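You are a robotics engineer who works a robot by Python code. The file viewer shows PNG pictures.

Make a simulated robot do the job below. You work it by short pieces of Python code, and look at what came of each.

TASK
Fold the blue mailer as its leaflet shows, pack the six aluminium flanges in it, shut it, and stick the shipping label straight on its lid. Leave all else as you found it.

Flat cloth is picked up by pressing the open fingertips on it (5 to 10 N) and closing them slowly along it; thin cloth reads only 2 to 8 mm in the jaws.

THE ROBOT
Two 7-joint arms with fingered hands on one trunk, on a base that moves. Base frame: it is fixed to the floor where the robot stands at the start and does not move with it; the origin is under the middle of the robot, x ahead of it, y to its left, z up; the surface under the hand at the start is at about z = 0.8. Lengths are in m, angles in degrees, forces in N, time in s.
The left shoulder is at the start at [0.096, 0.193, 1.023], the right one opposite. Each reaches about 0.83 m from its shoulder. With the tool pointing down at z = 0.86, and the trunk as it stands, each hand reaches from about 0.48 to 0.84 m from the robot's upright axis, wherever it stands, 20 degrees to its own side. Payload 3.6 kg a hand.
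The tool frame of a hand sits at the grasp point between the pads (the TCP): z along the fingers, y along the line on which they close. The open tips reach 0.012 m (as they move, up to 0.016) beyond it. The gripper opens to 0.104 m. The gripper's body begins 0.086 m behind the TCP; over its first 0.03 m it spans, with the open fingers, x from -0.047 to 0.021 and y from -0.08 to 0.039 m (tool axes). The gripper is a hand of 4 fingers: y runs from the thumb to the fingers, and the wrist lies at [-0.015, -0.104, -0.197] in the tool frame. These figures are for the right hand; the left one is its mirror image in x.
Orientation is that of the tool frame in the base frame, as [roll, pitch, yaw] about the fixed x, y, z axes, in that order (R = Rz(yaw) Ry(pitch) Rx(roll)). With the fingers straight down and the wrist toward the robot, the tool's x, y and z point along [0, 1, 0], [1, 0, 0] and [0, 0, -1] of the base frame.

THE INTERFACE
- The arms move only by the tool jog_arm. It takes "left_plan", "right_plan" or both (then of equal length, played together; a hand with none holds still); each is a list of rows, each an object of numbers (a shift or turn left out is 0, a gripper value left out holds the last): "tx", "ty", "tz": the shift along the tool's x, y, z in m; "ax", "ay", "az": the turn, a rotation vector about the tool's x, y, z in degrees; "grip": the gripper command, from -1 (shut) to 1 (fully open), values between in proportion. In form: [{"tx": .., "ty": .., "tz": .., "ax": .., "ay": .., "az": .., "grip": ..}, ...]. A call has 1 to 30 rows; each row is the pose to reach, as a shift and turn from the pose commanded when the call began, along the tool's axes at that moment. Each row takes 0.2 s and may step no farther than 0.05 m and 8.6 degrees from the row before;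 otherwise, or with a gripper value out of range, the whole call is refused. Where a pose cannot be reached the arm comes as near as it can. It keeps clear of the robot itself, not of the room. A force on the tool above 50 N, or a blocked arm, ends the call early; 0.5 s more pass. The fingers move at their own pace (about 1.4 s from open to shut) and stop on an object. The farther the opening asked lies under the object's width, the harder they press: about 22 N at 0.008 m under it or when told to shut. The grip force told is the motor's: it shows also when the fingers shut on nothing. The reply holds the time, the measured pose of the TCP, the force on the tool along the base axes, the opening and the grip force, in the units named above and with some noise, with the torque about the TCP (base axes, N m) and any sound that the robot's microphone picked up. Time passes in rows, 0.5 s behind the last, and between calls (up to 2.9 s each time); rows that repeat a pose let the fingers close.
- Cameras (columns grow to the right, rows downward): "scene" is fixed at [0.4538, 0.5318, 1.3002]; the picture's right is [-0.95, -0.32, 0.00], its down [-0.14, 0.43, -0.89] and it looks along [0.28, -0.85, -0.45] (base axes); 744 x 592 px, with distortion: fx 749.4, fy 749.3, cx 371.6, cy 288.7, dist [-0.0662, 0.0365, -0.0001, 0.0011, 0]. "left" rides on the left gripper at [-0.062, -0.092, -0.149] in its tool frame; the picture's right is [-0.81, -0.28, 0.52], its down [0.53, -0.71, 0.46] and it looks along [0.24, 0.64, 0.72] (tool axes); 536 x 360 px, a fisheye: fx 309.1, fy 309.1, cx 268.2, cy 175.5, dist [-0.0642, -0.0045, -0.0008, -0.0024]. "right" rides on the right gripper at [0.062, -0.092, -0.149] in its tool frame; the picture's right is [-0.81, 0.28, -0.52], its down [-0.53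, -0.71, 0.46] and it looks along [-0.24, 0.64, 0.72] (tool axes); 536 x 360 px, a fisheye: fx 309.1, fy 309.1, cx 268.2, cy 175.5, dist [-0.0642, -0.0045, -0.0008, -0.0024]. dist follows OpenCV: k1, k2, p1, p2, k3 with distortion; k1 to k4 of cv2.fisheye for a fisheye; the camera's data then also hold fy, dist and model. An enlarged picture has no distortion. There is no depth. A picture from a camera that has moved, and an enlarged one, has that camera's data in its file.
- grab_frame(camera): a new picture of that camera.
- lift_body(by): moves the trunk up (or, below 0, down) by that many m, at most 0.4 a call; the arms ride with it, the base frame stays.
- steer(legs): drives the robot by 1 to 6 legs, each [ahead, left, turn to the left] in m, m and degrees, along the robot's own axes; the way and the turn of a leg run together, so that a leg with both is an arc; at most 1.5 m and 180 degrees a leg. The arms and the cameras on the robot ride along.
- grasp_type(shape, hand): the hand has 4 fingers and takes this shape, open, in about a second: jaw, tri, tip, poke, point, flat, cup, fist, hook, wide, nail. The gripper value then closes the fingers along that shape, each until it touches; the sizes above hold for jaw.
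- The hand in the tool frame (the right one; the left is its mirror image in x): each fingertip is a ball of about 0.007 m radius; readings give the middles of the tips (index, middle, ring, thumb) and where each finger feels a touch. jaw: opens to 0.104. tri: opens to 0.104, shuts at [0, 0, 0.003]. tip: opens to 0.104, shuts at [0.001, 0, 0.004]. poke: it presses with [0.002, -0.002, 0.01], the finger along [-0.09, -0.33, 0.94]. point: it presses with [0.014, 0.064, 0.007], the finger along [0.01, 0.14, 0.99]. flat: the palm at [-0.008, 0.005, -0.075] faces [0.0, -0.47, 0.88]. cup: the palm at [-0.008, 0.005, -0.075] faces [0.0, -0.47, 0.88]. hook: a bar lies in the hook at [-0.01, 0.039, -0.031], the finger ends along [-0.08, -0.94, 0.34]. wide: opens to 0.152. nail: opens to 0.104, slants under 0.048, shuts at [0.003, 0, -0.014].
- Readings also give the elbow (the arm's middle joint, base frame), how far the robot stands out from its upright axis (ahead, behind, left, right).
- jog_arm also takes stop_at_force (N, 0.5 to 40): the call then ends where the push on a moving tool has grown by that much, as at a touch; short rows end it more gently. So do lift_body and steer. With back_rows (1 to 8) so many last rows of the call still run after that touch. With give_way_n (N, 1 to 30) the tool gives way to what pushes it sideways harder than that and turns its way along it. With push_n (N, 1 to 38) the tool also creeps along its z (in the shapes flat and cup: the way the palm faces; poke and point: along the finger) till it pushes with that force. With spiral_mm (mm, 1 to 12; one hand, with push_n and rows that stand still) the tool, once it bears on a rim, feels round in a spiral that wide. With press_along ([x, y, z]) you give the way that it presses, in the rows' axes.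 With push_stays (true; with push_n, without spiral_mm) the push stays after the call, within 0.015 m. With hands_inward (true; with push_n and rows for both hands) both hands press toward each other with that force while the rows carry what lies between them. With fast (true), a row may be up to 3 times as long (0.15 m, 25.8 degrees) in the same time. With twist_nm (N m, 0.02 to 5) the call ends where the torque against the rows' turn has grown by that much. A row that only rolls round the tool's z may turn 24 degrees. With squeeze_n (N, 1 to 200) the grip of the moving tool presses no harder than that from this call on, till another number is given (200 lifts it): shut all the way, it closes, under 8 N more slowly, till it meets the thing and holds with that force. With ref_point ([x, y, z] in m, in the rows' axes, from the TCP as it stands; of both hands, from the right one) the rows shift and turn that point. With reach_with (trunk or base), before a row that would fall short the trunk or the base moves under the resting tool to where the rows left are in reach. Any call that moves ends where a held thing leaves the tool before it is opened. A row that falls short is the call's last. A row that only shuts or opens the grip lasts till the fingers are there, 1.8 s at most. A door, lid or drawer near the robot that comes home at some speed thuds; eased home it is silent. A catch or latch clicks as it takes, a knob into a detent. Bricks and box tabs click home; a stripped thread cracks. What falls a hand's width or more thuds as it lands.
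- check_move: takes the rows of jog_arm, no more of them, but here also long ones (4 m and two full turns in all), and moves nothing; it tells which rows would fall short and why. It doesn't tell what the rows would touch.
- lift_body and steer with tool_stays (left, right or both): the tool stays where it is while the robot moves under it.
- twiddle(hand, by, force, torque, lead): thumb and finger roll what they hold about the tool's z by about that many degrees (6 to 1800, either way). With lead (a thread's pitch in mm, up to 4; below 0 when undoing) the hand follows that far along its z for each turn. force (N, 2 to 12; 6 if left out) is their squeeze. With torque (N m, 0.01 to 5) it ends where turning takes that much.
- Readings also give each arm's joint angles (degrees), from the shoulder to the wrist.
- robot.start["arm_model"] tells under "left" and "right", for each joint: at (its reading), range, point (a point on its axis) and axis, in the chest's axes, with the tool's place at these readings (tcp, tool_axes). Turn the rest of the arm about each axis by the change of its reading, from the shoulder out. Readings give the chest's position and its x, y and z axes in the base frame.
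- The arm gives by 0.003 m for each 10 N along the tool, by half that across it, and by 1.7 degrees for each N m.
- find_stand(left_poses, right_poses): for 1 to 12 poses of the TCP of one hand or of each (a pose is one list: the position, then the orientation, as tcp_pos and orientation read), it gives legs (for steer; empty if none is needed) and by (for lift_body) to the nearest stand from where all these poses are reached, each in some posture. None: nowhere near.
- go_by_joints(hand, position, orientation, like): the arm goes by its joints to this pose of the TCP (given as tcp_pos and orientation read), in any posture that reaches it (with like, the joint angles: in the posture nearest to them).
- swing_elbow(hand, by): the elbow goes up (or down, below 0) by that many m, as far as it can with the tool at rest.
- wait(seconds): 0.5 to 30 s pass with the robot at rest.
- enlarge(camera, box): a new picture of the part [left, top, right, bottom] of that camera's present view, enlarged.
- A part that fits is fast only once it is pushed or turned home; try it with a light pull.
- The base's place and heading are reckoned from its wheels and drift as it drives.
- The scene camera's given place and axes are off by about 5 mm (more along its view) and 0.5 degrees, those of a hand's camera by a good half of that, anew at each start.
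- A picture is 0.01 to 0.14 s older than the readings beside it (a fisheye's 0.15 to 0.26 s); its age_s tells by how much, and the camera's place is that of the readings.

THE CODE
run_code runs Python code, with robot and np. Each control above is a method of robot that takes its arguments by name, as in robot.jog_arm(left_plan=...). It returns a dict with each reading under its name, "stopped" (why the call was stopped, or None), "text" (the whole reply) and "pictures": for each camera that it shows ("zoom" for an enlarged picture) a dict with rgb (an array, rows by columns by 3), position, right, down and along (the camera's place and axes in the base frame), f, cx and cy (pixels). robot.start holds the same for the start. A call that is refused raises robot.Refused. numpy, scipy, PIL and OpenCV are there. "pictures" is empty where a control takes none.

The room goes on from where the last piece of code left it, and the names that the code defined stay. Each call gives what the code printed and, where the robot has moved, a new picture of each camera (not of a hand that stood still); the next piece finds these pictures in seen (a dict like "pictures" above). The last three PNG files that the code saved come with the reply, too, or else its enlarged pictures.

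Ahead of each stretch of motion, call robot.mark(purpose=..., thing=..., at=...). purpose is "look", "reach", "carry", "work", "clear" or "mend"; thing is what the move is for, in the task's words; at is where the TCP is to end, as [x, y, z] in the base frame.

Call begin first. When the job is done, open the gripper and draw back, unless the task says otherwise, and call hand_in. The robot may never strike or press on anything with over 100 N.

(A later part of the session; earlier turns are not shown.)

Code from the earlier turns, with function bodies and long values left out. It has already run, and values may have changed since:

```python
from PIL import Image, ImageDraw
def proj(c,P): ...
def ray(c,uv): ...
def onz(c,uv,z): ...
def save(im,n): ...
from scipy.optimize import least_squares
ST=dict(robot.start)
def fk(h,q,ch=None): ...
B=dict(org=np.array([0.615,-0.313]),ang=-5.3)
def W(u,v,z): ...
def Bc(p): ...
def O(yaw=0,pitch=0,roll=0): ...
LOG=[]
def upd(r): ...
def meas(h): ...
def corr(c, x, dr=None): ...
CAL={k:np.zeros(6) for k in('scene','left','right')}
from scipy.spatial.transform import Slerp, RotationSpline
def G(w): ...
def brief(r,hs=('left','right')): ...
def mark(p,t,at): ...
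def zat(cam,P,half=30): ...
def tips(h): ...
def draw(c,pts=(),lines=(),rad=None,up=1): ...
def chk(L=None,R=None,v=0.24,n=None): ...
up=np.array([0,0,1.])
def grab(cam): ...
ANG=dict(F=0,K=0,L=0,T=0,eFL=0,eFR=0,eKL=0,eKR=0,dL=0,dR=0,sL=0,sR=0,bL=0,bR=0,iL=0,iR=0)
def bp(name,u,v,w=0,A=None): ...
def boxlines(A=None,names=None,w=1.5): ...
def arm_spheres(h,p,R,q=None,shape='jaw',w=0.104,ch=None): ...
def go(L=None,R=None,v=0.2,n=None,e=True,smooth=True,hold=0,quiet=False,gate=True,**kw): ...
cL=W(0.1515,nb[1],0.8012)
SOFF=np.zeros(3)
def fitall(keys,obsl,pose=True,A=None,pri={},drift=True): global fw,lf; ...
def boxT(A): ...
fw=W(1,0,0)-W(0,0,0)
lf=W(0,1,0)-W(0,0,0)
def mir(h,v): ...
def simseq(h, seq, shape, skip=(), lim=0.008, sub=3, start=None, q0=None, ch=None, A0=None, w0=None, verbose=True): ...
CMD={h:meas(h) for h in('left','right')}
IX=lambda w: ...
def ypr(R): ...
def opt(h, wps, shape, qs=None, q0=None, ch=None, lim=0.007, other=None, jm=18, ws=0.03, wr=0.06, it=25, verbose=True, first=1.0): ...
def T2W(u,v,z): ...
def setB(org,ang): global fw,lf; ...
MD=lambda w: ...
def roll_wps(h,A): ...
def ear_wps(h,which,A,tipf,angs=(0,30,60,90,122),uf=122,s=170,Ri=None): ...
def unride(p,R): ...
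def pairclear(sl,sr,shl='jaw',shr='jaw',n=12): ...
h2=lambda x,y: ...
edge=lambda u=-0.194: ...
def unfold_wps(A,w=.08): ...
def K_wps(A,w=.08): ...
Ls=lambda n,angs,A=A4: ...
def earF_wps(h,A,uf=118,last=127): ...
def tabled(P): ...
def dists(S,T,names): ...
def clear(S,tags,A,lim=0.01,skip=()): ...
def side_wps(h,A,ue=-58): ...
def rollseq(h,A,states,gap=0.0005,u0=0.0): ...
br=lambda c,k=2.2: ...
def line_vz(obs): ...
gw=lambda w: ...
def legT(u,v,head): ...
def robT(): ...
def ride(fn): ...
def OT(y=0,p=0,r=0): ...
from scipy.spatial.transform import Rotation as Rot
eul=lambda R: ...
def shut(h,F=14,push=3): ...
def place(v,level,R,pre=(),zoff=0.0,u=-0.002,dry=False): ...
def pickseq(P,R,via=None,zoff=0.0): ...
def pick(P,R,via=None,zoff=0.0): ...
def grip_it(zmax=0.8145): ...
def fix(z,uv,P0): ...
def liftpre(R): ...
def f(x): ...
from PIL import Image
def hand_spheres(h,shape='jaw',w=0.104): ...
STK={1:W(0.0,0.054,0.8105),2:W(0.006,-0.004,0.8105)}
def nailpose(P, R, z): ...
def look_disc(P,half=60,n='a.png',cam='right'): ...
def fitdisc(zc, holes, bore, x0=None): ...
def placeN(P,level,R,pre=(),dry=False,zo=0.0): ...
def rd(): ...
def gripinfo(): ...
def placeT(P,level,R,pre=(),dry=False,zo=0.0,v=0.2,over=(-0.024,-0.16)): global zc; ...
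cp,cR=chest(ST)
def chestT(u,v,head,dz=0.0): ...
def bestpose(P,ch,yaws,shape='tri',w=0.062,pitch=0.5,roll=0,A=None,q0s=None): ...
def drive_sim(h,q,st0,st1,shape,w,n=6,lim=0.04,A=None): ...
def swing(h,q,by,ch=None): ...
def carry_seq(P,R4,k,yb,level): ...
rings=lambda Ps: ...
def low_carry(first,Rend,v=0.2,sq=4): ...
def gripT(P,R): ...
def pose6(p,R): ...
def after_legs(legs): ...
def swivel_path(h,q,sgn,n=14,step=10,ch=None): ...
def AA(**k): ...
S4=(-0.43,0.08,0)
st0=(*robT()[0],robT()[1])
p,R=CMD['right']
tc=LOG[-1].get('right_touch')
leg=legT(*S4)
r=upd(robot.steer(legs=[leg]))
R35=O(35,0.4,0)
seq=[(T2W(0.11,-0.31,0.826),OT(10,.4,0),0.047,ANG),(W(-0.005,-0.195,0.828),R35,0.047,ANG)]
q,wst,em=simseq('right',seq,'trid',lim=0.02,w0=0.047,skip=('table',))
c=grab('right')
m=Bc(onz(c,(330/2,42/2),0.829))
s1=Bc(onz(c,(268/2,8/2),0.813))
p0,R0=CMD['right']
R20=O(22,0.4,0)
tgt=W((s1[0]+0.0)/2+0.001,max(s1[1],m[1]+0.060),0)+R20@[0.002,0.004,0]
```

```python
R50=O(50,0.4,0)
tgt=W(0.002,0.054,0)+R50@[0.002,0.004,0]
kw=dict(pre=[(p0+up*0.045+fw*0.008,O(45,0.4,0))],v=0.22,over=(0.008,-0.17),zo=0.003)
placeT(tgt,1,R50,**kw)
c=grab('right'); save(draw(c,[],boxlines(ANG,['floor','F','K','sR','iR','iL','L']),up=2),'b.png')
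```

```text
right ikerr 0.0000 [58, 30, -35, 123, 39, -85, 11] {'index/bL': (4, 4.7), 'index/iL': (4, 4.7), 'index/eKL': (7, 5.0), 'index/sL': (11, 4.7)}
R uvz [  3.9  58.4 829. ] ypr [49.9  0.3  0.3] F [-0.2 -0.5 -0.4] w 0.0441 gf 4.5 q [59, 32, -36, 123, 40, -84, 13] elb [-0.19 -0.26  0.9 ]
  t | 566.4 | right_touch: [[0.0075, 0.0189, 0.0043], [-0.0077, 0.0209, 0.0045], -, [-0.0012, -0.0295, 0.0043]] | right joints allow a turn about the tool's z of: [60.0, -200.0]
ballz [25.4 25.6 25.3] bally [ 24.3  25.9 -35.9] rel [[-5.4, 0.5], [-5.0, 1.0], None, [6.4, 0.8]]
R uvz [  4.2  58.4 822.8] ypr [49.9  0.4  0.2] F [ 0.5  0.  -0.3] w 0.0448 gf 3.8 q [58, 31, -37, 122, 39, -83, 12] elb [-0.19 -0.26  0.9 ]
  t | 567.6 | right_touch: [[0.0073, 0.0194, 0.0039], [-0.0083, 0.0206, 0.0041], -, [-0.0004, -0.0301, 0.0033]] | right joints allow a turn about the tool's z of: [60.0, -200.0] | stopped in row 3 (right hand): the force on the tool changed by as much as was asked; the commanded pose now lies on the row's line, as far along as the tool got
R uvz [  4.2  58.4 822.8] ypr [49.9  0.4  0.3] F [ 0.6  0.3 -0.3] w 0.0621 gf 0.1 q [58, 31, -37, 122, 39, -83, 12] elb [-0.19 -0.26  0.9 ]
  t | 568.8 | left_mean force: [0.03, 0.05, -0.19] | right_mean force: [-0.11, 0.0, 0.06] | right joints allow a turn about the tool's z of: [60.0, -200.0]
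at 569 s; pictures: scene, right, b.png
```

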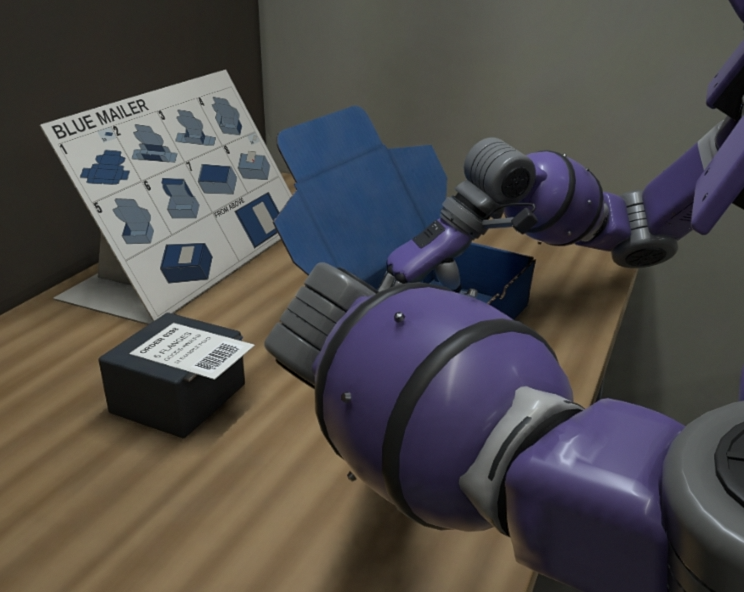

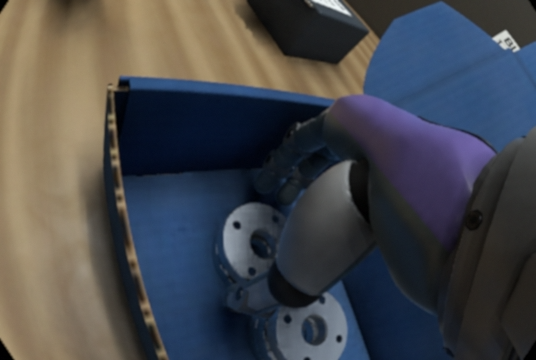

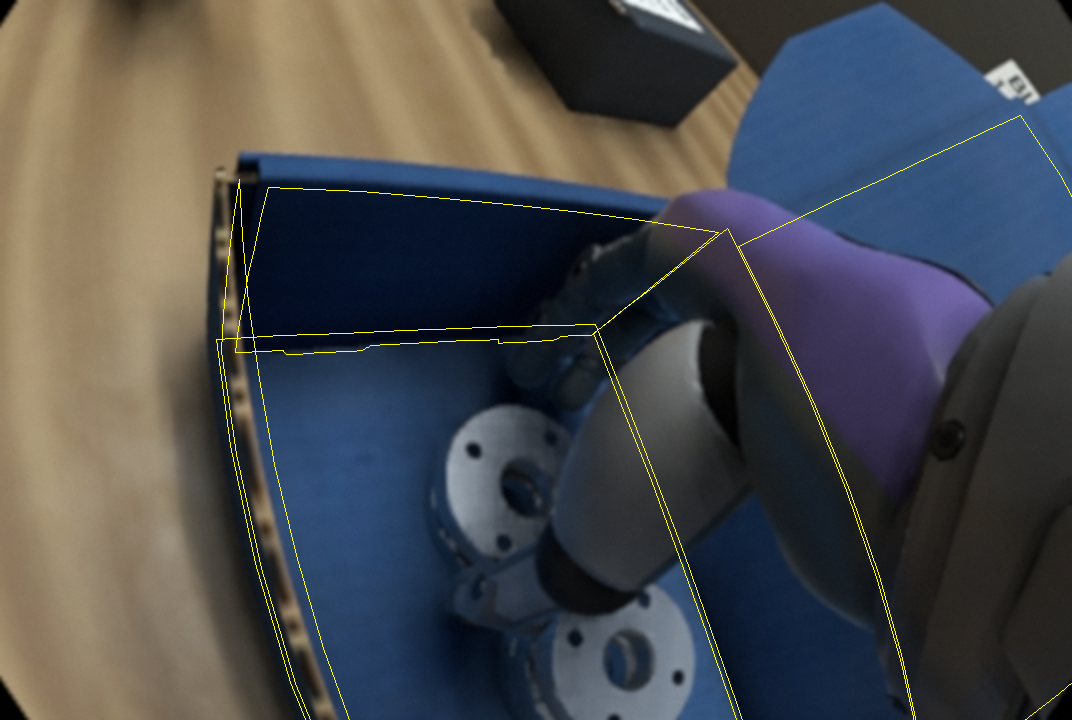

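```python
p0,R0=CMD['right']; LS=-12
def slerpR(Ra,Rb,t): return Slerp([0,1],Rot.from_matrix([Ra,Rb]))(t).as_matrix()
for Rs_,v_ in((O(-55,10,85),-20),(O(-45,8,80),-25),(O(-40,15,70),-25),(O(-65,15,85),-15)):
    Ps=bp('L',268,v_,9,AA(L=LS)); ps=Ps-Rs_@IX(0.03)
    seq=[(p0+up*0.04-lf*0.004,R0,0.06,ANG),(W(0.0,0.035,0.90),slerpR(R0,Rs_,0.08),0.045,ANG),(W(0.035,0.0,0.955),slerpR(R0,Rs_,0.55),0.03,ANG),(ps-fw*0.02,Rs_,0.03,ANG),(ps,Rs_,0.03,ANG)]
    print(ypr(Rs_).round(0),end=' '); q,wst,em=simseq('right',seq,'tri',lim=0.012,w0=0.062,skip=('floor','table'))
    S,t=arm_spheres('right',ps,Rs_,q,'tri',0.03); print('    ',clear(S,t,AA(L=LS,T=100),0.015),Bc(fk('right',q)[2][3]).round(2)); chk(R=[x[:2] for x in seq])
```

```text
[-55.  10.  85.] right ikerr 0.0074 [22, -19, -4, 132, -23, -30, 79] {'index/eKL': (5, 0.3), 'index/sL': (9, 0.3), 'index/bL': (2, 0.3), 'index/iL': (2, 0.3)}
     {'index/L': 2, 'middle/L': -5, 'index/T': 10} [-0.39 -0.03  0.84]
['every row is in reach']
[-45.   8.  80.] right ikerr 0.0081 [26, -19, 5, 137, 5, -44, 55] {'index/eKL': (5, 0.3), 'index/sL': (8, 0.3), 'index/bL': (2, 0.3), 'index/iL': (1, 0.3)}
     {'index/L': 2, 'middle/L': -4, 'index/T': 1, 'palm/T': 4} [-0.37 -0.04  0.83]
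['every row is in reach']
[-40.  15.  70.] right ikerr 0.0127 [30, -20, 8, 138, 7, -53, 42] {'index/eKL': (5, 0.3), 'index/sL': (8, 0.3), 'index/bL': (2, 0.3), 'index/iL': (1, 0.3)}
     {'index/L': 2, 'middle/L': -4, 'index/T': -12, 'middle/T': 8, 'palm/T': -9} [-0.35 -0.03  0.83]
['right hand would fall short: row 11, 12 (row 11: joint 4 at its end (1 is at the shoulder); short by 0.004 m and 4.0 degrees; another posture of the arm reaches the last pose; with reach_with the robot looks for a place from which the rows are in reach)']
[-65.  15.  85.] right ikerr 0.0121 [22, -19, -11, 127, -63, -30, 108] {'index/eKL': (6, 0.3), 'index/sL': (9, 0.3), 'index/bL': (2, 0.3), 'index/iL': (2, 0.3)}
     {'index/L': 2, 'middle/L': -5, 'thumb/L': 14, 'index/T': 10} [-0.39 -0.03  0.84]
['right hand would fall short: row 9, 10, 11 (row 9: joint 4 at its end (1 is at the shoulder); short by 0.007 m and 8.0 degrees; another posture of the arm reaches the last pose; with reach_with the robot looks for a place from which the rows are in reach)']
at 569 s; pictures: scene
```

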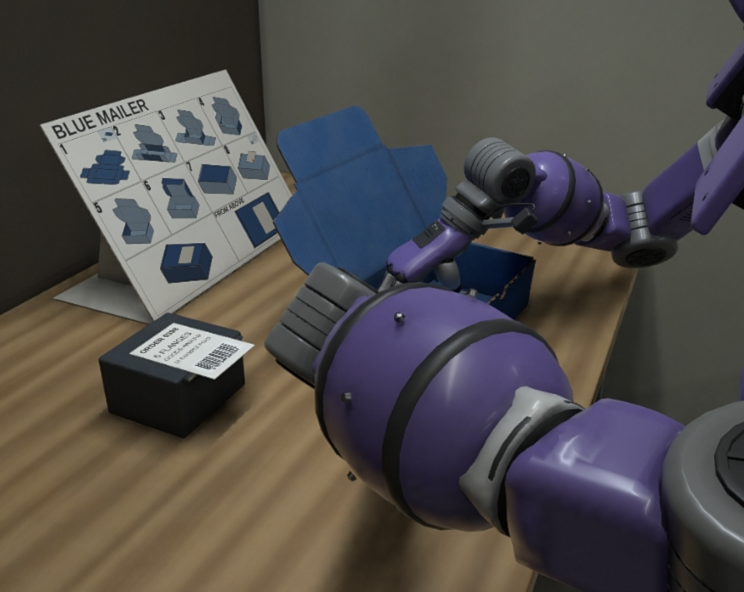

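```python
for Rs_,v_,a_ in((O(90,0,-95),-10,36),(O(105,0,-95),0,36),(O(90,0,-85),0,40),(O(75,0,-90),0,38)):
    Ps=bp('L',298-a_,v_,9,AA(L=LS)); ps=Ps-Rs_@np.array([-0.009,0.022,0.004])
    seq=[(p0+up*0.04-lf*0.008,R0,0.055,ANG),(W(0.0,0.03,0.90),slerpR(R0,Rs_,0.08),0.045,ANG),(W(0.035,-0.01,0.955),slerpR(R0,Rs_,0.55),0.03,ANG),(ps-fw*0.02,Rs_,0.03,ANG),(ps,Rs_,0.03,ANG)]
    print(ypr(Rs_).round(0),end=' '); q,wst,em=simseq('right',seq,'tri',lim=0.012,w0=0.062,skip=('floor','table'))
    S,t=arm_spheres('right',ps,Rs_,q,'tri',0.03); print('    ',clear(S,t,AA(L=LS,T=100),0.02),Bc(fk('right',q)[2][3]).round(2)); chk(R=[x[:2] for x in seq])
```

```text
[ 90.  -0. -95.] right ikerr 0.0267 [31, -12, 17, 131, 55, -59, -142] {'index/eKL': (7, 0.3), 'index/sL': (10, 0.3), 'index/bL': (3, 0.3), 'index/iL': (3, 0.3), 'cam/F': (7, 4.0), 'cam/eFR': (7, 4.0), 'cam/sR': (5, 4.0), 'cam/bR': (5, 4.0), 'cam/iR': (7, 4.0)}
     {'cam/F': 18, 'index/L': -5, 'middle/L': 1, 'thumb/L': -1, 'curl/T': 12, 'cam/eFR': 7, 'cam/sR': 5, 'cam/bR': 5, 'cam/iR': 7} [-0.34 -0.07  0.82]
['right hand would fall short: row 6, 7, 8, 9, 10, 11, 12, 13 (row 6: joint 4 at its end (1 is at the shoulder); short by 0.004 m and 3.0 degrees; another posture of the arm reaches the last pose; with reach_with the robot looks for a place from which the rows are in reach)']
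[105.  -0. -95.] right ikerr 0.0147 [32, 21, 5, 123, 80, -42, -137] {'index/eKL': (7, 0.3), 'index/sL': (10, 0.3), 'index/bL': (3, 0.3), 'index/iL': (3, 0.3)}
     {'index/L': -5, 'middle/L': 1, 'thumb/L': -5, 'curl/T': 12, 'cam/sR': 17, 'cam/bR': 17} [-0.31 -0.24  0.84]
['right hand would fall short: row 7, 8, 9, 10 (row 7: joint 4 at its end (1 is at the shoulder); short by 0.008 m and 7.0 degrees; another posture of the arm reaches the last pose; with reach_with the robot looks for a place from which the rows are in reach)']
[ 90.   0. -85.] right ikerr 0.0209 [32, 2, 7, 134, 42, -57, -113] {'index/eKL': (7, 0.3), 'index/sL': (10, 0.3), 'index/bL': (3, 0.3), 'index/iL': (3, 0.3)}
     {'index/L': -2, 'middle/L': 1, 'thumb/L': 1, 'curl/T': 7} [-0.32 -0.14  0.82]
['right hand would fall short: row 7, 8, 9, 10, 11, 12 (row 7: joint 4 at its end (1 is at the shoulder); short by 0.005 m and 4.0 degrees; another posture of the arm reaches the last pose; with reach_with the robot looks for a place from which the rows are in reach)']
[ 75.  -0. -90.] right ikerr 0.0253 [29, 13, -13, 136, -2, -42, -77] {'index/eKL': (7, 0.3), 'index/sL': (10, 0.3), 'index/bL': (3, 0.3), 'index/iL': (3, 0.3)}
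     {'cam/F': 13, 'index/L': -4, 'middle/L': 1, 'thumb/L': 11, 'curl/T': 10} [-0.33 -0.2   0.82]
['right hand would fall short: row 7, 8, 9, 10, 11, 12 (row 7: joint 4 at its end (1 is at the shoulder); short by 0.009 m and 7.0 degrees; another posture of the arm reaches the last pose; with reach_with the robot looks for a place from which the rows are in reach)']
at 569 s; pictures: scene
```

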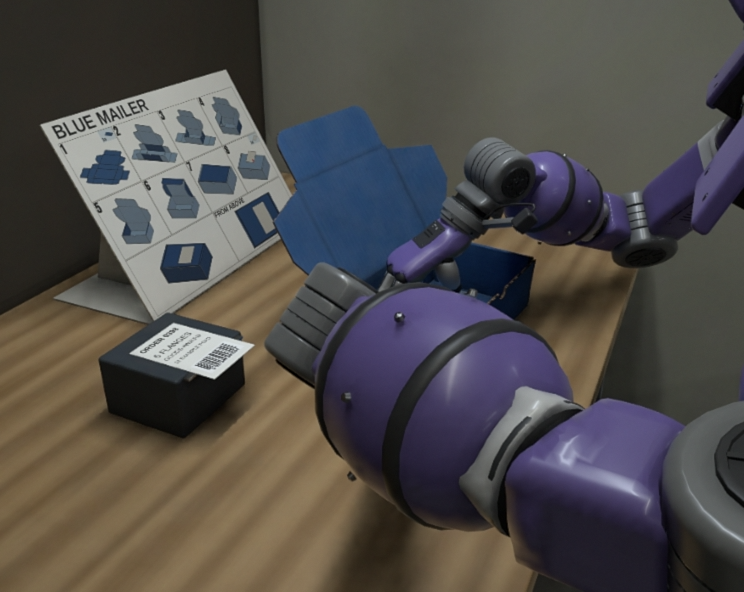

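```python
TIPM=np.array([0.0,0.017,0.004])
for a_,v_,Ri in((55,0,O(-25,25,70)),(62,0,O(10,50,45)),(62,-20,O(20,60,25))):
    wp=[dict(P=bp('L',298-a_,v_,9,AA(L=LS)),tip=TIPM,w=0.02,A=AA(L=LS,T=100),Ri=Ri,cone=0.45,skip=[('middle','L'),('index','L')])]
    sS,QS=opt('right',wp,'tri',lim=0.012,first=0.7,it=40)
    S,t=arm_spheres('right',sS[0][0],sS[0][1],QS[0],'tri',0.02); print('    ',clear(S,t,AA(L=LS,T=100),0.02),Bc(fk('right',QS[0])[2][3]).round(2),np.degrees(Rot.from_matrix(R0.T@sS[0][1]).magnitude()).round())
```

```text
0 [ 85.   5. 956.] [-36.  42.  70.] [21, -4, -1, 128, 17, -17, 26] err 0.1 pen 0.3
cost 9.4
     {'drum/F': 12, 'index/L': 6, 'middle/L': -5, 'thumb/L': 15, 'curl/L': 12, 'index/T': 12, 'palm/T': 16, 'drum/eFR': 16, 'drum/sR': 18, 'drum/bR': 18, 'drum/iR': 18, 'fore/table': 12} [-0.39 -0.12  0.82] 91.0
0 [ 84.  -0. 947.] [-12.  57.  47.] [23, 15, -4, 126, 21, -13, 20] err 0.1 pen 0.3
cost 6.9
     {'drum/F': 12, 'index/L': 6, 'middle/L': -6, 'thumb/L': 12, 'curl/L': 12, 'index/T': 12, 'middle/T': 17, 'palm/T': 15, 'drum/eFR': 14, 'drum/sR': 12, 'drum/bR': 14, 'drum/iR': 16, 'fore/table': 14} [-0.36 -0.22  0.83] 76.0
0 [ 84. -20. 947.] [-13.  57.  47.] [21, 16, 0, 126, 34, -14, 8] err 0.1 pen 0.3
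cost 6.9
     {'drum/F': 18, 'index/L': 6, 'middle/L': -6, 'thumb/L': 12, 'curl/L': 12, 'index/T': 12, 'middle/T': 17, 'palm/T': 15, 'drum/eFR': 19, 'drum/sR': 17, 'drum/bR': 19, 'fore/table': 15} [-0.36 -0.22  0.83] 76.0
at 569 s; pictures: none, as the robot has not moved
```

```python
RS=O(-52,10,83)
def supp(): return bp('L',298-42,-22,9,AA(L=LS))-RS@MD(0.024)
ps=supp()
sR=[(p0+up*0.04-lf*0.008,R0,0.055,ANG),(W(0.0,0.03,0.90),slerpR(R0,RS,0.06),0.045,ANG),(W(0.045,0.0,0.95),slerpR(R0,RS,0.5),0.03,ANG),(ps-fw*0.006,RS,0.024,ANG)]
q,wst,em=simseq('right',sR,'tri',lim=0.012,w0=0.062,skip=('floor','table'))
S,t=arm_spheres('right',ps,RS,q,'tri',0.024); print('    ',clear(S,t,AA(L=LS,T=102),0.02),Bc(fk('right',q)[2][3]).round(2))
def tuckpose(L_,T_,R,s=52,w=0.06,off=8.5,v=40): 
    A=AA(L=L_,T=T_); return (bp('T',298+s,v,-off,A)-R@mir('left',MD(w)),R,w,A)
for RT in(O(-20,-20,-10),O(-10,-15,-10),O(-25,-15,-20)):
    pT=tuckpose(ANG['L'],0,RT,s=95,off=22)[0]
    sL=[(W(-0.02,0.28,0.98),O(-55,8,-5),0.08,ANG),(W(0.11,0.15,1.09),O(-35,-8,-10),0.065,ANG),(pT,RT,0.06,ANG)]
    qL,wst,em=simseq('left',sL,'jaw',lim=0.02); print(Bc(pT),Bc(fk('left',qL)[2][3]).round(2))
    s2=[tuckpose(ANG['L'],0,RT,off=18)]+[tuckpose(L_,T_,slerpR(RT,O(-20,5,-8),t)) for L_,T_,t in((-28,0,0),(LS,10,0.2),(LS,40,0.5),(LS,70,0.8),(LS,100,1))]
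    simseq('left',s2,'jaw',lim=0.008,start=(pT,RT),q0=qL,w0=0.06)
print(pairclear(sL,sR,'jaw','tri')); chk(L=[x[:2] for x in sL],R=[x[:2] for x in sR])
```

```text
right ikerr 0.0000 [22, -20, -2, 136, -14, -35, 69] {'index/eKL': (7, 0.3), 'index/sL': (10, 0.3), 'index/bL': (3, 0.3), 'index/iL': (3, 0.3)}
     {'index/L': 8, 'middle/L': 1, 'index/T': -1, 'palm/T': 8} [-0.39 -0.03  0.84]
left ikerr 0.0198 [135, -17, -66, 11, 80, -83, 6] {'index/T': (11, 2.7), 'middle/T': (8, 2.7), 'ring/T': (13, 2.7)}
[0.2011 0.042  1.0814] [-0.13  0.17  1.21]
left ikerr 0.0142 [118, 23, -70, 112, 62, -80, 60] {'index/T': (-8, 2.3), 'middle/T': (-4, 2.7), 'ring/T': (2, 2.7)}
left ikerr 0.0074 [135, -18, -65, 11, 76, -81, 15] {'index/T': (12, 2.7), 'middle/T': (9, 2.7), 'ring/T': (13, 2.7)}
[0.1998 0.0362 1.0784] [-0.13  0.17  1.21]
left ikerr 0.0018 [115, 22, -67, 112, 61, -82, 59] {'index/T': (-7, 2.7), 'middle/T': (-3, 2.0), 'ring/T': (0, 2.0)}
left ikerr 0.0138 [133, -14, -60, 11, 85, -81, 1] {'middle/T': (8, 2.7), 'ring/T': (11, 2.7), 'index/T': (13, 2.8)}
[0.201  0.0466 1.08  ] [-0.12  0.19  1.2 ]
left ikerr 0.0084 [116, 22, -68, 112, 61, -82, 59] {'index/T': (-9, 2.0), 'middle/T': (-3, 2.7), 'ring/T': (2, 6.0)}
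[187, 178, 180, 177, 172, 166, 159, 152, 144, 138, 137, 137]
['left hand would fall short: row 15, 16 (row 15: the arm is stretched; short by 0.008 m and 1.0 degrees; no clear posture reaches the last pose from here; it does with the base 0.1 m ahead and 0.0 to the left; it does with the tool turned by [4.0, -30.0, 2.0] degrees about the base axes; with reach_with the robot looks for a place from which the rows are in reach)']
at 569 s; pictures: scene
```

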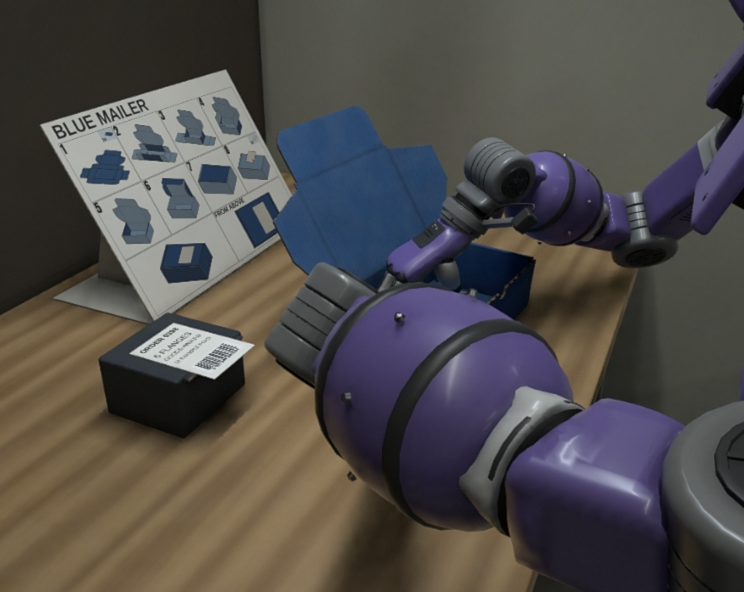

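```python
RS=O(-52,8,83)
def supp(): return bp('L',298-50,-22,9,AA(L=LS))-RS@MD(0.024)
ps=supp()
sR=[(p0+up*0.04-lf*0.010,R0,0.055,ANG),(W(0.0,0.03,0.90),slerpR(R0,RS,0.06),0.045,ANG),(W(0.045,0.0,0.945),slerpR(R0,RS,0.5),0.03,ANG),(ps-fw*0.006,RS,0.024,ANG)]
q,wst,em=simseq('right',sR,'tri',lim=0.03,w0=0.062,skip=('floor','index','middle','thumb','curl'))
S,t=arm_spheres('right',ps,RS,q,'tri',0.024); print('    ',clear(S,t,AA(L=LS,T=102),0.02),Bc(fk('right',q)[2][3]).round(2))
for RT in(O(-5,0,-3),O(-5,6,-3)):
    pT=tuckpose(ANG['L'],0,RT,s=88,off=22,v=50)[0]
    sL=[(W(-0.03,0.28,0.99),O(-52,12,-2),0.08,ANG),(W(0.10,0.16,1.09),O(-25,8,-3),0.07,ANG),(pT+up*0.005-fw*0.02+lf*0.02,RT,0.065,ANG),(pT,RT,0.06,ANG)]
    qL,wst,em=simseq('left',sL,'jaw',lim=0.02); print(Bc(pT),Bc(fk('left',qL)[2][3]).round(2))
    s2=[tuckpose(ANG['L'],0,RT,off=28,s=60,v=50)]+[tuckpose(L_,T_,slerpR(RT,O(-5,3,-3),t),v=50) for L_,T_,t in((-24,0,0),(LS,10,0.2),(LS,40,0.5),(LS,70,0.8),(LS,100,1))]
    simseq('left',s2,'jaw',lim=0.008,start=(pT,RT),q0=qL,w0=0.06)
    chk(L=[x[:2] for x in sL],R=[x[:2] for x in sR])
```

```text
right ikerr 0.0000 [21, -20, -3, 136, -14, -35, 71] {}
     {'index/L': 7, 'middle/L': 1, 'index/T': 7, 'palm/T': 14} [-0.4  -0.03  0.84]
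left ikerr 0.0000 [123, -2, -64, 58, 54, -83, 41] {'index/T': (3, 3.0), 'middle/T': (3, 3.0), 'ring/T': (7, 3.0)}
[0.1934 0.0426 1.0617] [-0.11  0.26  1.15]
left ikerr 0.0000 [114, 13, -65, 110, 52, -101, 70] {'index/T': (-9, 2.0), 'middle/T': (-7, 2.0), 'ring/T': (-6, 2.0)}
['every row is in reach']
left ikerr 0.0000 [119, 1, -64, 67, 49, -81, 46] {'index/T': (3, 3.0), 'middle/T': (3, 3.0), 'ring/T': (7, 3.0)}
[0.1931 0.0426 1.0577] [-0.11  0.28  1.13]
left ikerr 0.0000 [113, 12, -64, 110, 51, -102, 69] {'index/T': (-9, 2.3), 'middle/T': (-8, 2.0), 'ring/T': (-8, 2.0)}
['every row is in reach']
at 569 s; pictures: scene
```

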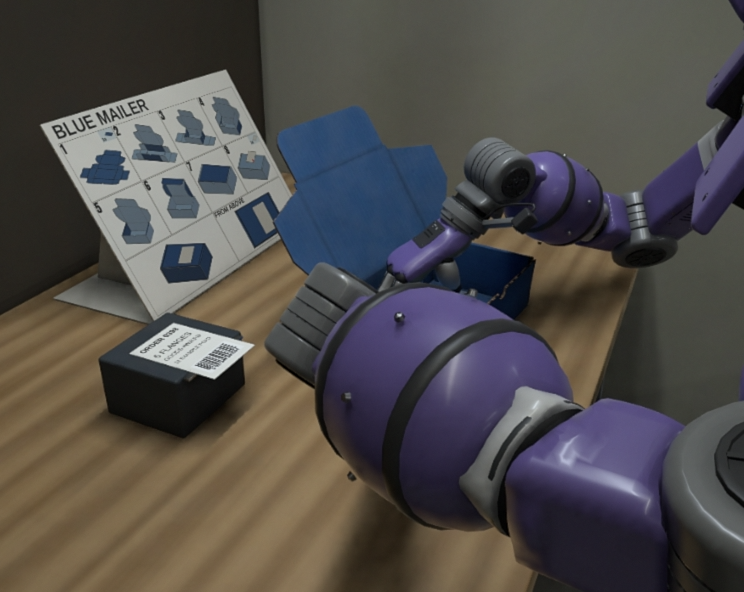

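```python
RT=O(-5,2,-3)
pT=tuckpose(ANG['L'],0,RT,s=96,off=10,v=50)[0]
sL=[(W(-0.03,0.28,1.0),O(-52,12,-2),0.08,ANG),(W(0.10,0.16,1.10),O(-25,8,-3),0.07,ANG),(pT+up*0.008-fw*0.02+lf*0.02,RT,0.065,ANG),(pT,RT,0.06,ANG)]
qL,wst,em=simseq('left',sL,'jaw',lim=0.02); assert em<0.001 and all(x[0]>=9 for x in wst.values())
mark('reach','blue mailer',pT)
go(L=[(x[0],x[1],G(x[2])) for x in sL],R=[(x[0],x[1],G(x[2])) for x in sR],v=0.2,squeeze_n=200)
ALL=['floor','F','K','sR','sL','L','dR','dL','T']
def views(names=ALL,sz=130,P=None):
    global cR,cL,cS
    cR=grab('right'); cL=grab('left'); cS=zat('scene',W(0.06,0,0.93) if P is None else P,sz)
    save(draw(cR,[],boxlines(ANG,names),up=2),'a.png'); save(draw(cL,[],boxlines(ANG,names),up=2),'b.png'); save(draw(cS,list(tips('left'))+list(tips('right')),boxlines(ANG,names)),'c.png')
views()
```

```text
left ikerr 0.0000 [123, -1, -64, 62, 54, -83, 43] {'index/T': (16, 3.3), 'middle/T': (15, 3.0), 'ring/T': (18, 3.3)}
L uvz [ 186.7   41.7 1073.7] ypr [-4.9  1.7 -2.9] F [-0.   0.1 -0.1] w 0.0596 gf 0.0 q [123, -1, -63, 62, 53, -84, 43] elb [-0.11  0.26  1.15]
R uvz [ 76.8  -4.1 981.9] ypr [-51.9   8.2  83.3] F [-0.4  1.  -0.2] w 0.0236 gf 0.0 q [22, -10, -8, 136, -25, -39, 88] elb [-0.38 -0.08  0.82]
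  t | 573.3 | left joints allow a turn about the tool's z of: [60.0, -40.0] | right joints allow a turn about the tool's z of: [10.0, -300.0]
at 573 s; pictures: scene, right, left, a.png, b.png, c.png
```

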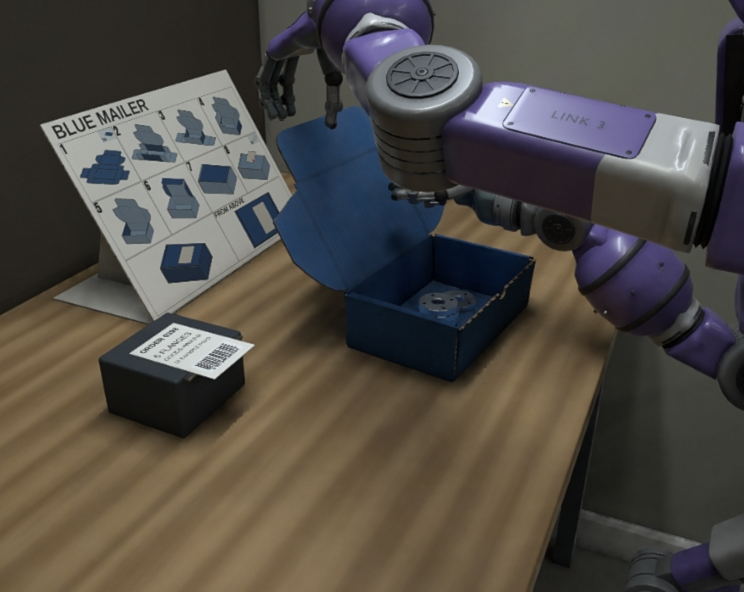

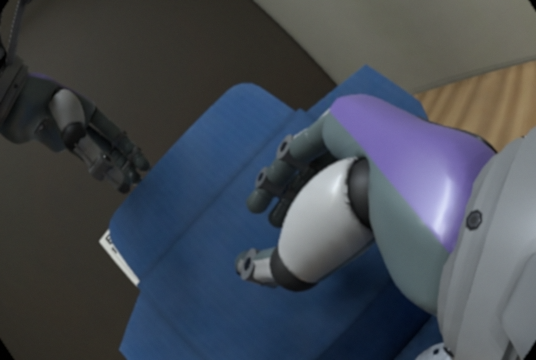

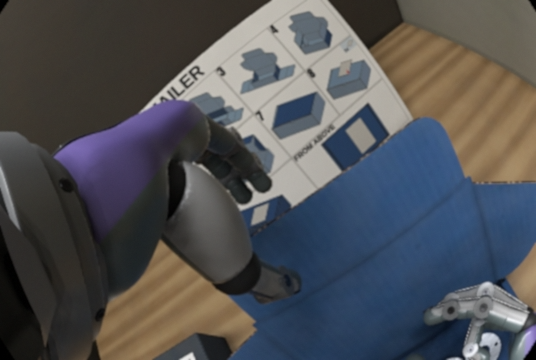

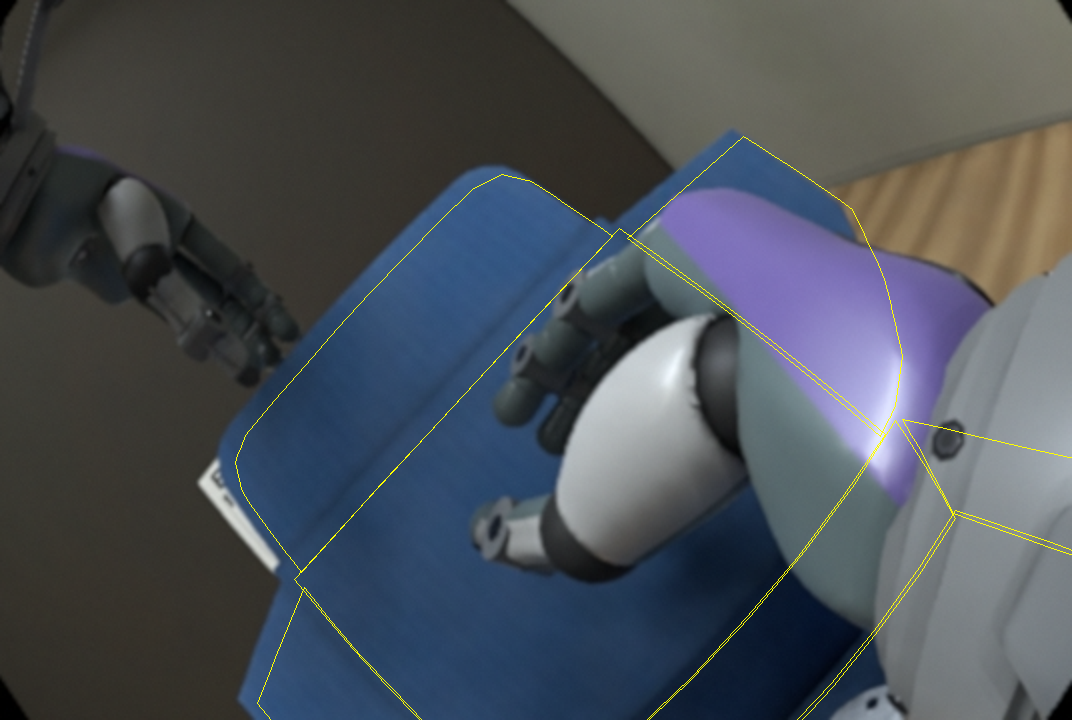

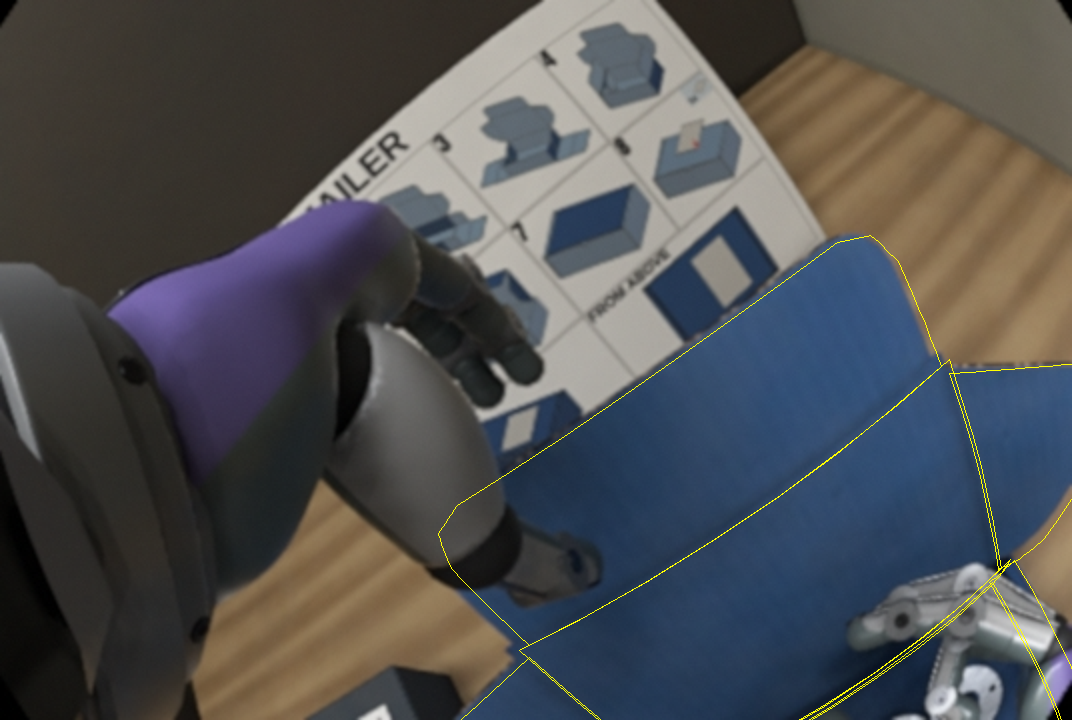

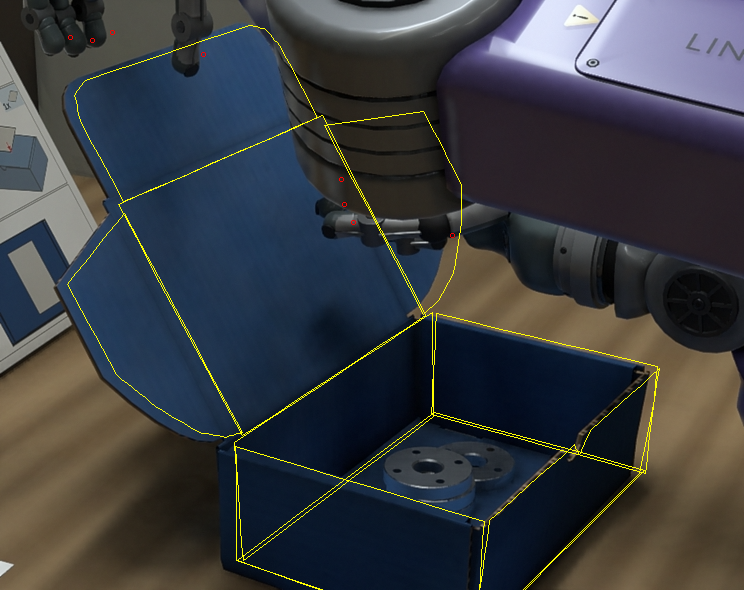

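```python
def hh(x,y): return ((x+0.5)/2-0.5,(y+0.5)/2-0.5)
obs=[(cR,hh(602,219),'L',(298,-107,0)),(cR,hh(733,131),'dR',(270,-172,0)),(cR,hh(239,700),'dL',(270,172,0)),(cR,hh(274,568),'L',(298,107,0)),
(cL,hh(944,353),'L',(298,-107,0)),(cL,hh(507,650),'L',(298,107,0)),
(cS,(103,204),'L',(298,107,0)),(cS,(55,285),'dL',(270,172,0)),(cS,(106,388),'dL',(216,172,0)),(cS,(218,446),'sL',(77.5,194,-1.5)),(cS,(475,527),'F',(-151,115,-1.5)),(cS,(652,372),'F',(-151,-115,-1.5)),(cS,(222,568),'floor',(77.5,120,-1.5)),(cS,(640,475),'floor',(-77.5,-120,-1.5))]
print(B,SOFF)
fitall(['L','K','F','dL','dR'],obs,pri={'K':(87,2),'F':(86,2)})
views()
```

```text
{'org': array([ 0.6392, -0.357 ]), 'ang': -15.104884768043418} [-0.001  -0.0003 -0.0041]
{'L': -22.4, 'K': 82.8, 'F': 87.5, 'dL': 3.3, 'dR': 43.2} pose [ 0.6457 -0.3559] -15.06 soff [-0.0003 -0.007  -0.0038] res mm [3.1 1.9 2.9 5.  1.  0.1 4.4 3.6 7.6 2.8 1.4 0.9 1.7 3. ]
at 573 s; pictures: a.png, b.png, c.png
```

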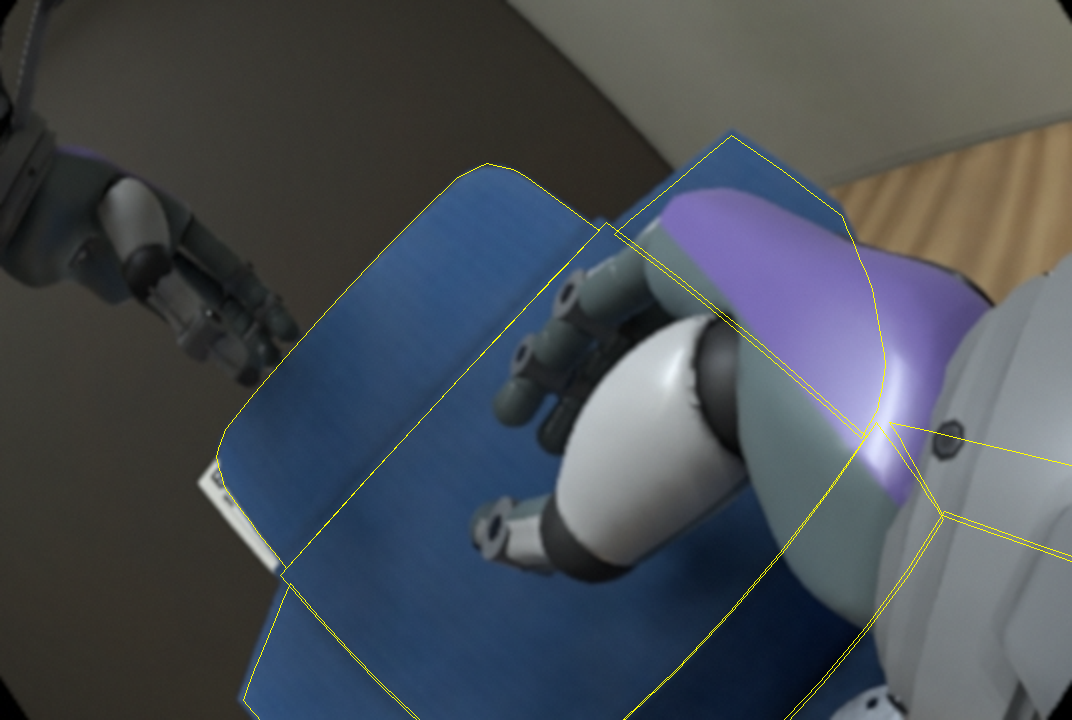

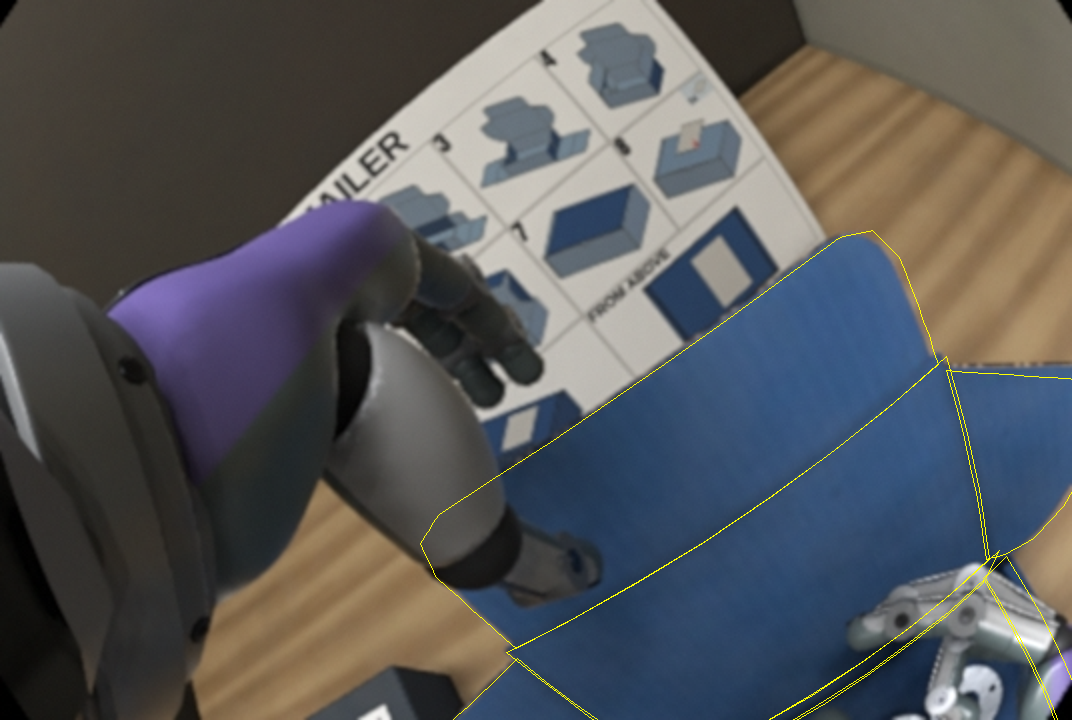

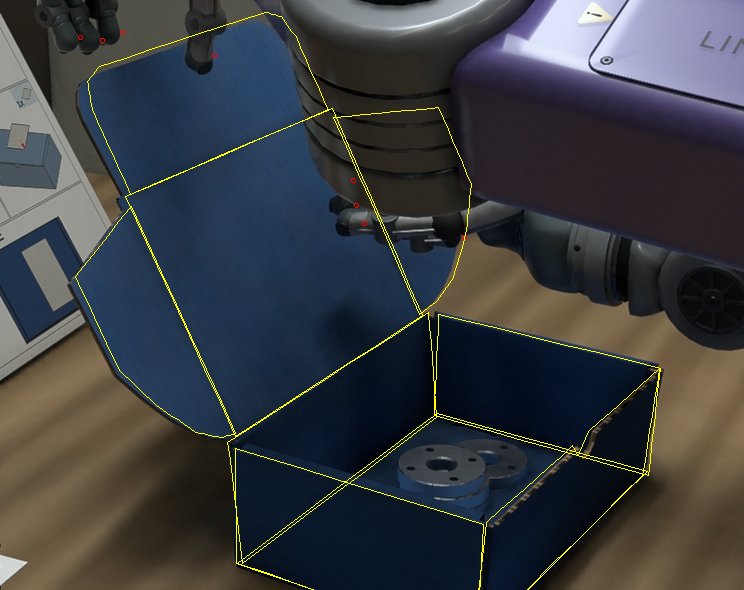

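```python
def sheet(items,name,half=14,cols=3,size=356,k=1.6):
    zs=[]; ims=[]
    for cam,P in items:
        z=zat(cam,P,half if cam!='scene' else half*1.6); zs.append(z)
        im=Image.fromarray(br(z,k)); s=size/im.width; im=im.resize((size,int(im.height*s)),Image.LANCZOS); z['s']=s
        d=ImageDraw.Draw(im); u=(proj(z,P)+0.5)*s; d.ellipse([u[0]-3,u[1]-3,u[0]+3,u[1]+3],outline=(255,0,0)); d.text((3,3),f'{len(zs)-1} {cam}',fill=(255,255,0)); ims.append(im)
    rows=(len(ims)+cols-1)//cols; out=Image.new('RGB',(cols*size,rows*size))
    for i,im in enumerate(ims): out.paste(im,((i%cols)*size,(i//cols)*size)); zs[i]['o']=((i%cols)*size,(i//cols)*size)
    out.save(name); return zs
def px(z,x,y): return ((x-z['o'][0])/z['s']-0.5,(y-z['o'][1])/z['s']-0.5)
Z=sheet([('right',bp('L',298,-107)),('right',bp('L',298,107)),('right',bp('dR',270,-172)),('left',bp('L',298,-107)),('left',bp('L',298,107)),('scene',bp('L',298,107)),('scene',tips('left')[3]),('scene',tips('right')[1]),('scene',bp('K',151.5,115))],'a.png')
```

```text
at 573 s; pictures: a.png
```

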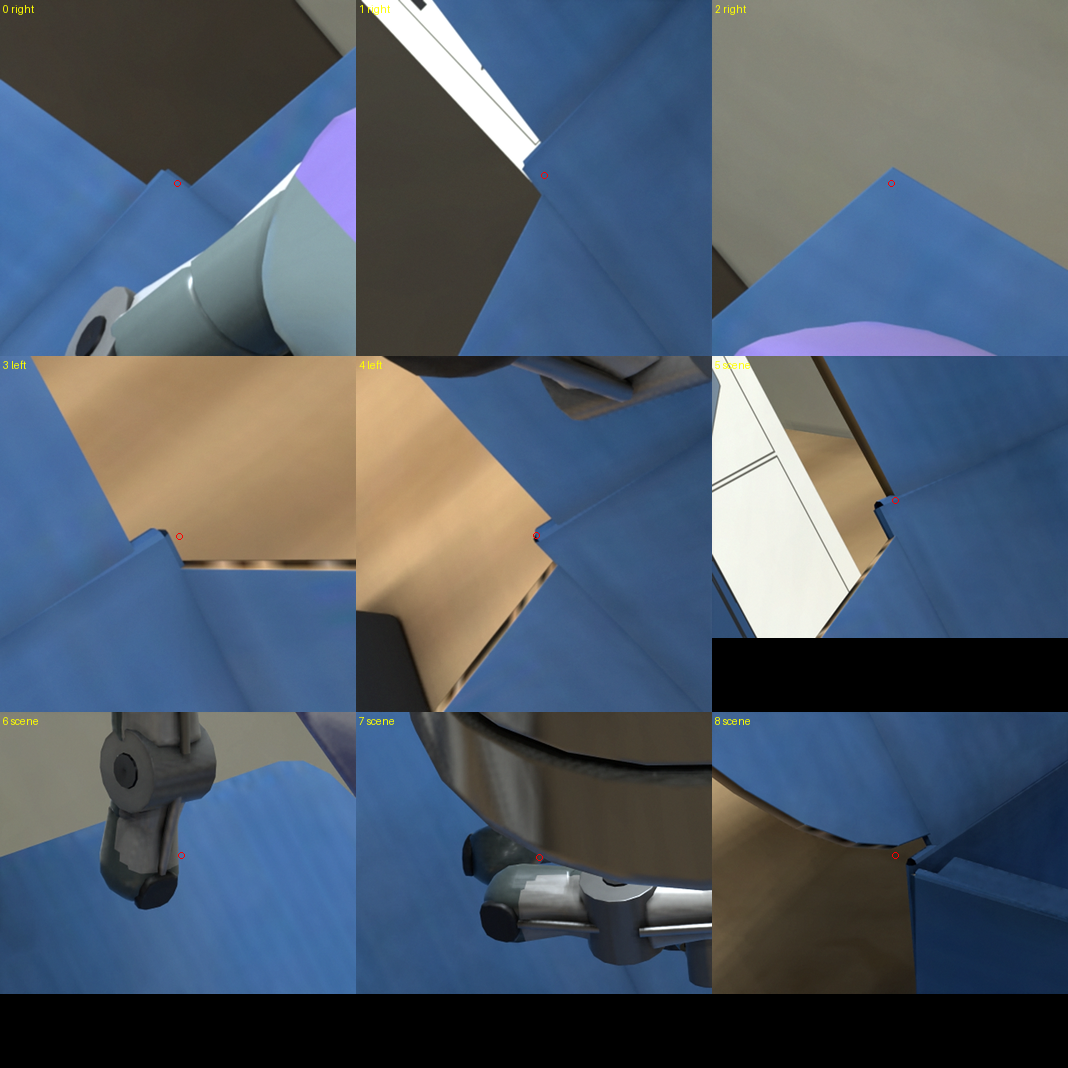

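```python
def fit2(keys,obsl,wobs=(),pri={},A=None,pose=True,ps=(30,30,10),ds=(8,8,0.5),extra=False):
    A=A or ANG; b0=np.r_[B['org'],B['ang']]; s0=SOFF.copy(); nk=len(keys)
    def cam(c,so): return corr(c['raw'],CAL['scene'],so) if c['cam']=='scene' else c
    def f(x):
        A2=dict(A); A2.update(zip(keys,x)); r=[]
        if pose: B['org']=b0[:2]+x[nk:nk+2]/1000; B['ang']=b0[2]+x[nk+2]
        so=s0+x[nk+3:nk+6]*[.001,.001,.0175]; T=boxT(A2); cache={}
        def res(c,uv,P):
            if id(c) not in cache: cache[id(c)]=cam(c,so)
            c2=cache[id(c)]; return list(np.cross(P-c2['position'],ray(c2,uv))*1000)
        for c,uv,pn,q in obsl:
            q=np.array(q,float)
            if extra and pn in('L','dL','dR','T'): q[0]+=x[-2]*min((q[0]-151.5)/146.5,1); q[1]+=np.sign(q[1])*x[-1]
            r+=res(c,uv,(T[pn]@np.r_[q/1000,1])[:3])
        for c,uv,P in wobs: r+=res(c,uv,P)
        r+=[(A2[k]-v)/s for k,(v,s) in pri.items()]
        r+=list(x[nk:]/np.r_[ps,ds,4,4]); return np.array(r)
    s=least_squares(f,np.r_[[A[k] for k in keys],np.zeros(8)].astype(float),loss='soft_l1',f_scale=1.5); r=f(s.x); A.update({k:float(v) for k,v in zip(keys,s.x)})
    SOFF[:]=s0+s.x[nk+3:nk+6]*[.001,.001,.0175]; setB(B['org'],B['ang'])
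    print({k:round(A[k],1) for k in keys},'pose',B['org'].round(4),round(B['ang'],2),'moved',s.x[nk:nk+3].round(1),'soff',SOFF.round(4),'extra',s.x[-2:].round(1),'res mm',np.linalg.norm(r[:3*(len(obsl)+len(wobs))].reshape(-1,3),axis=1).round(1))
tl,tr=tips('left'),tips('right')
wobs=[(Z[6],px(Z[6],136,871),tl[3]),(Z[7],px(Z[7],493,856),tr[1]),(Z[7],px(Z[7],510,903),tr[3])]
cS0=obs[6][0]
ob2=[(Z[0],px(Z[0],165,172),'L',(298,-107,0)),(Z[1],px(Z[1],524,166),'L',(298,107,0)),(Z[2],px(Z[2],893,167),'dR',(270,-172,1.5)),(Z[3],px(Z[3],163,533),'L',(298,-107,0)),(Z[4],px(Z[4],536,538),'L',(298,107,0)),(Z[5],px(Z[5],878,505),'L',(298,107,0)),(Z[8],px(Z[8],911,862),'K',(151.5,115,0))]+[obs[i] for i in(2,7,9,10,11,12,13)]
fit2(['L','K','F','dL','dR'],ob2,wobs,pri={'K':(87,2),'F':(86,2)},extra=True)
views()
```

```text
{'L': -28.4, 'K': 85.6, 'F': 87.6, 'dL': 3.5, 'dR': 35.4} pose [ 0.6364 -0.3562] -14.37 moved [-9.3 -0.2  0.7] soff [-0.0096 -0.0081  0.0024] extra [ 7.4 -1. ] res mm [1.1 2.2 0.2 2.  1.8 4.5 0.2 1.2 5.4 3.5 2.1 1.4 2.2 3.2 3.9 1.5 2.1]
at 573 s; pictures: a.png, b.png, c.png
```

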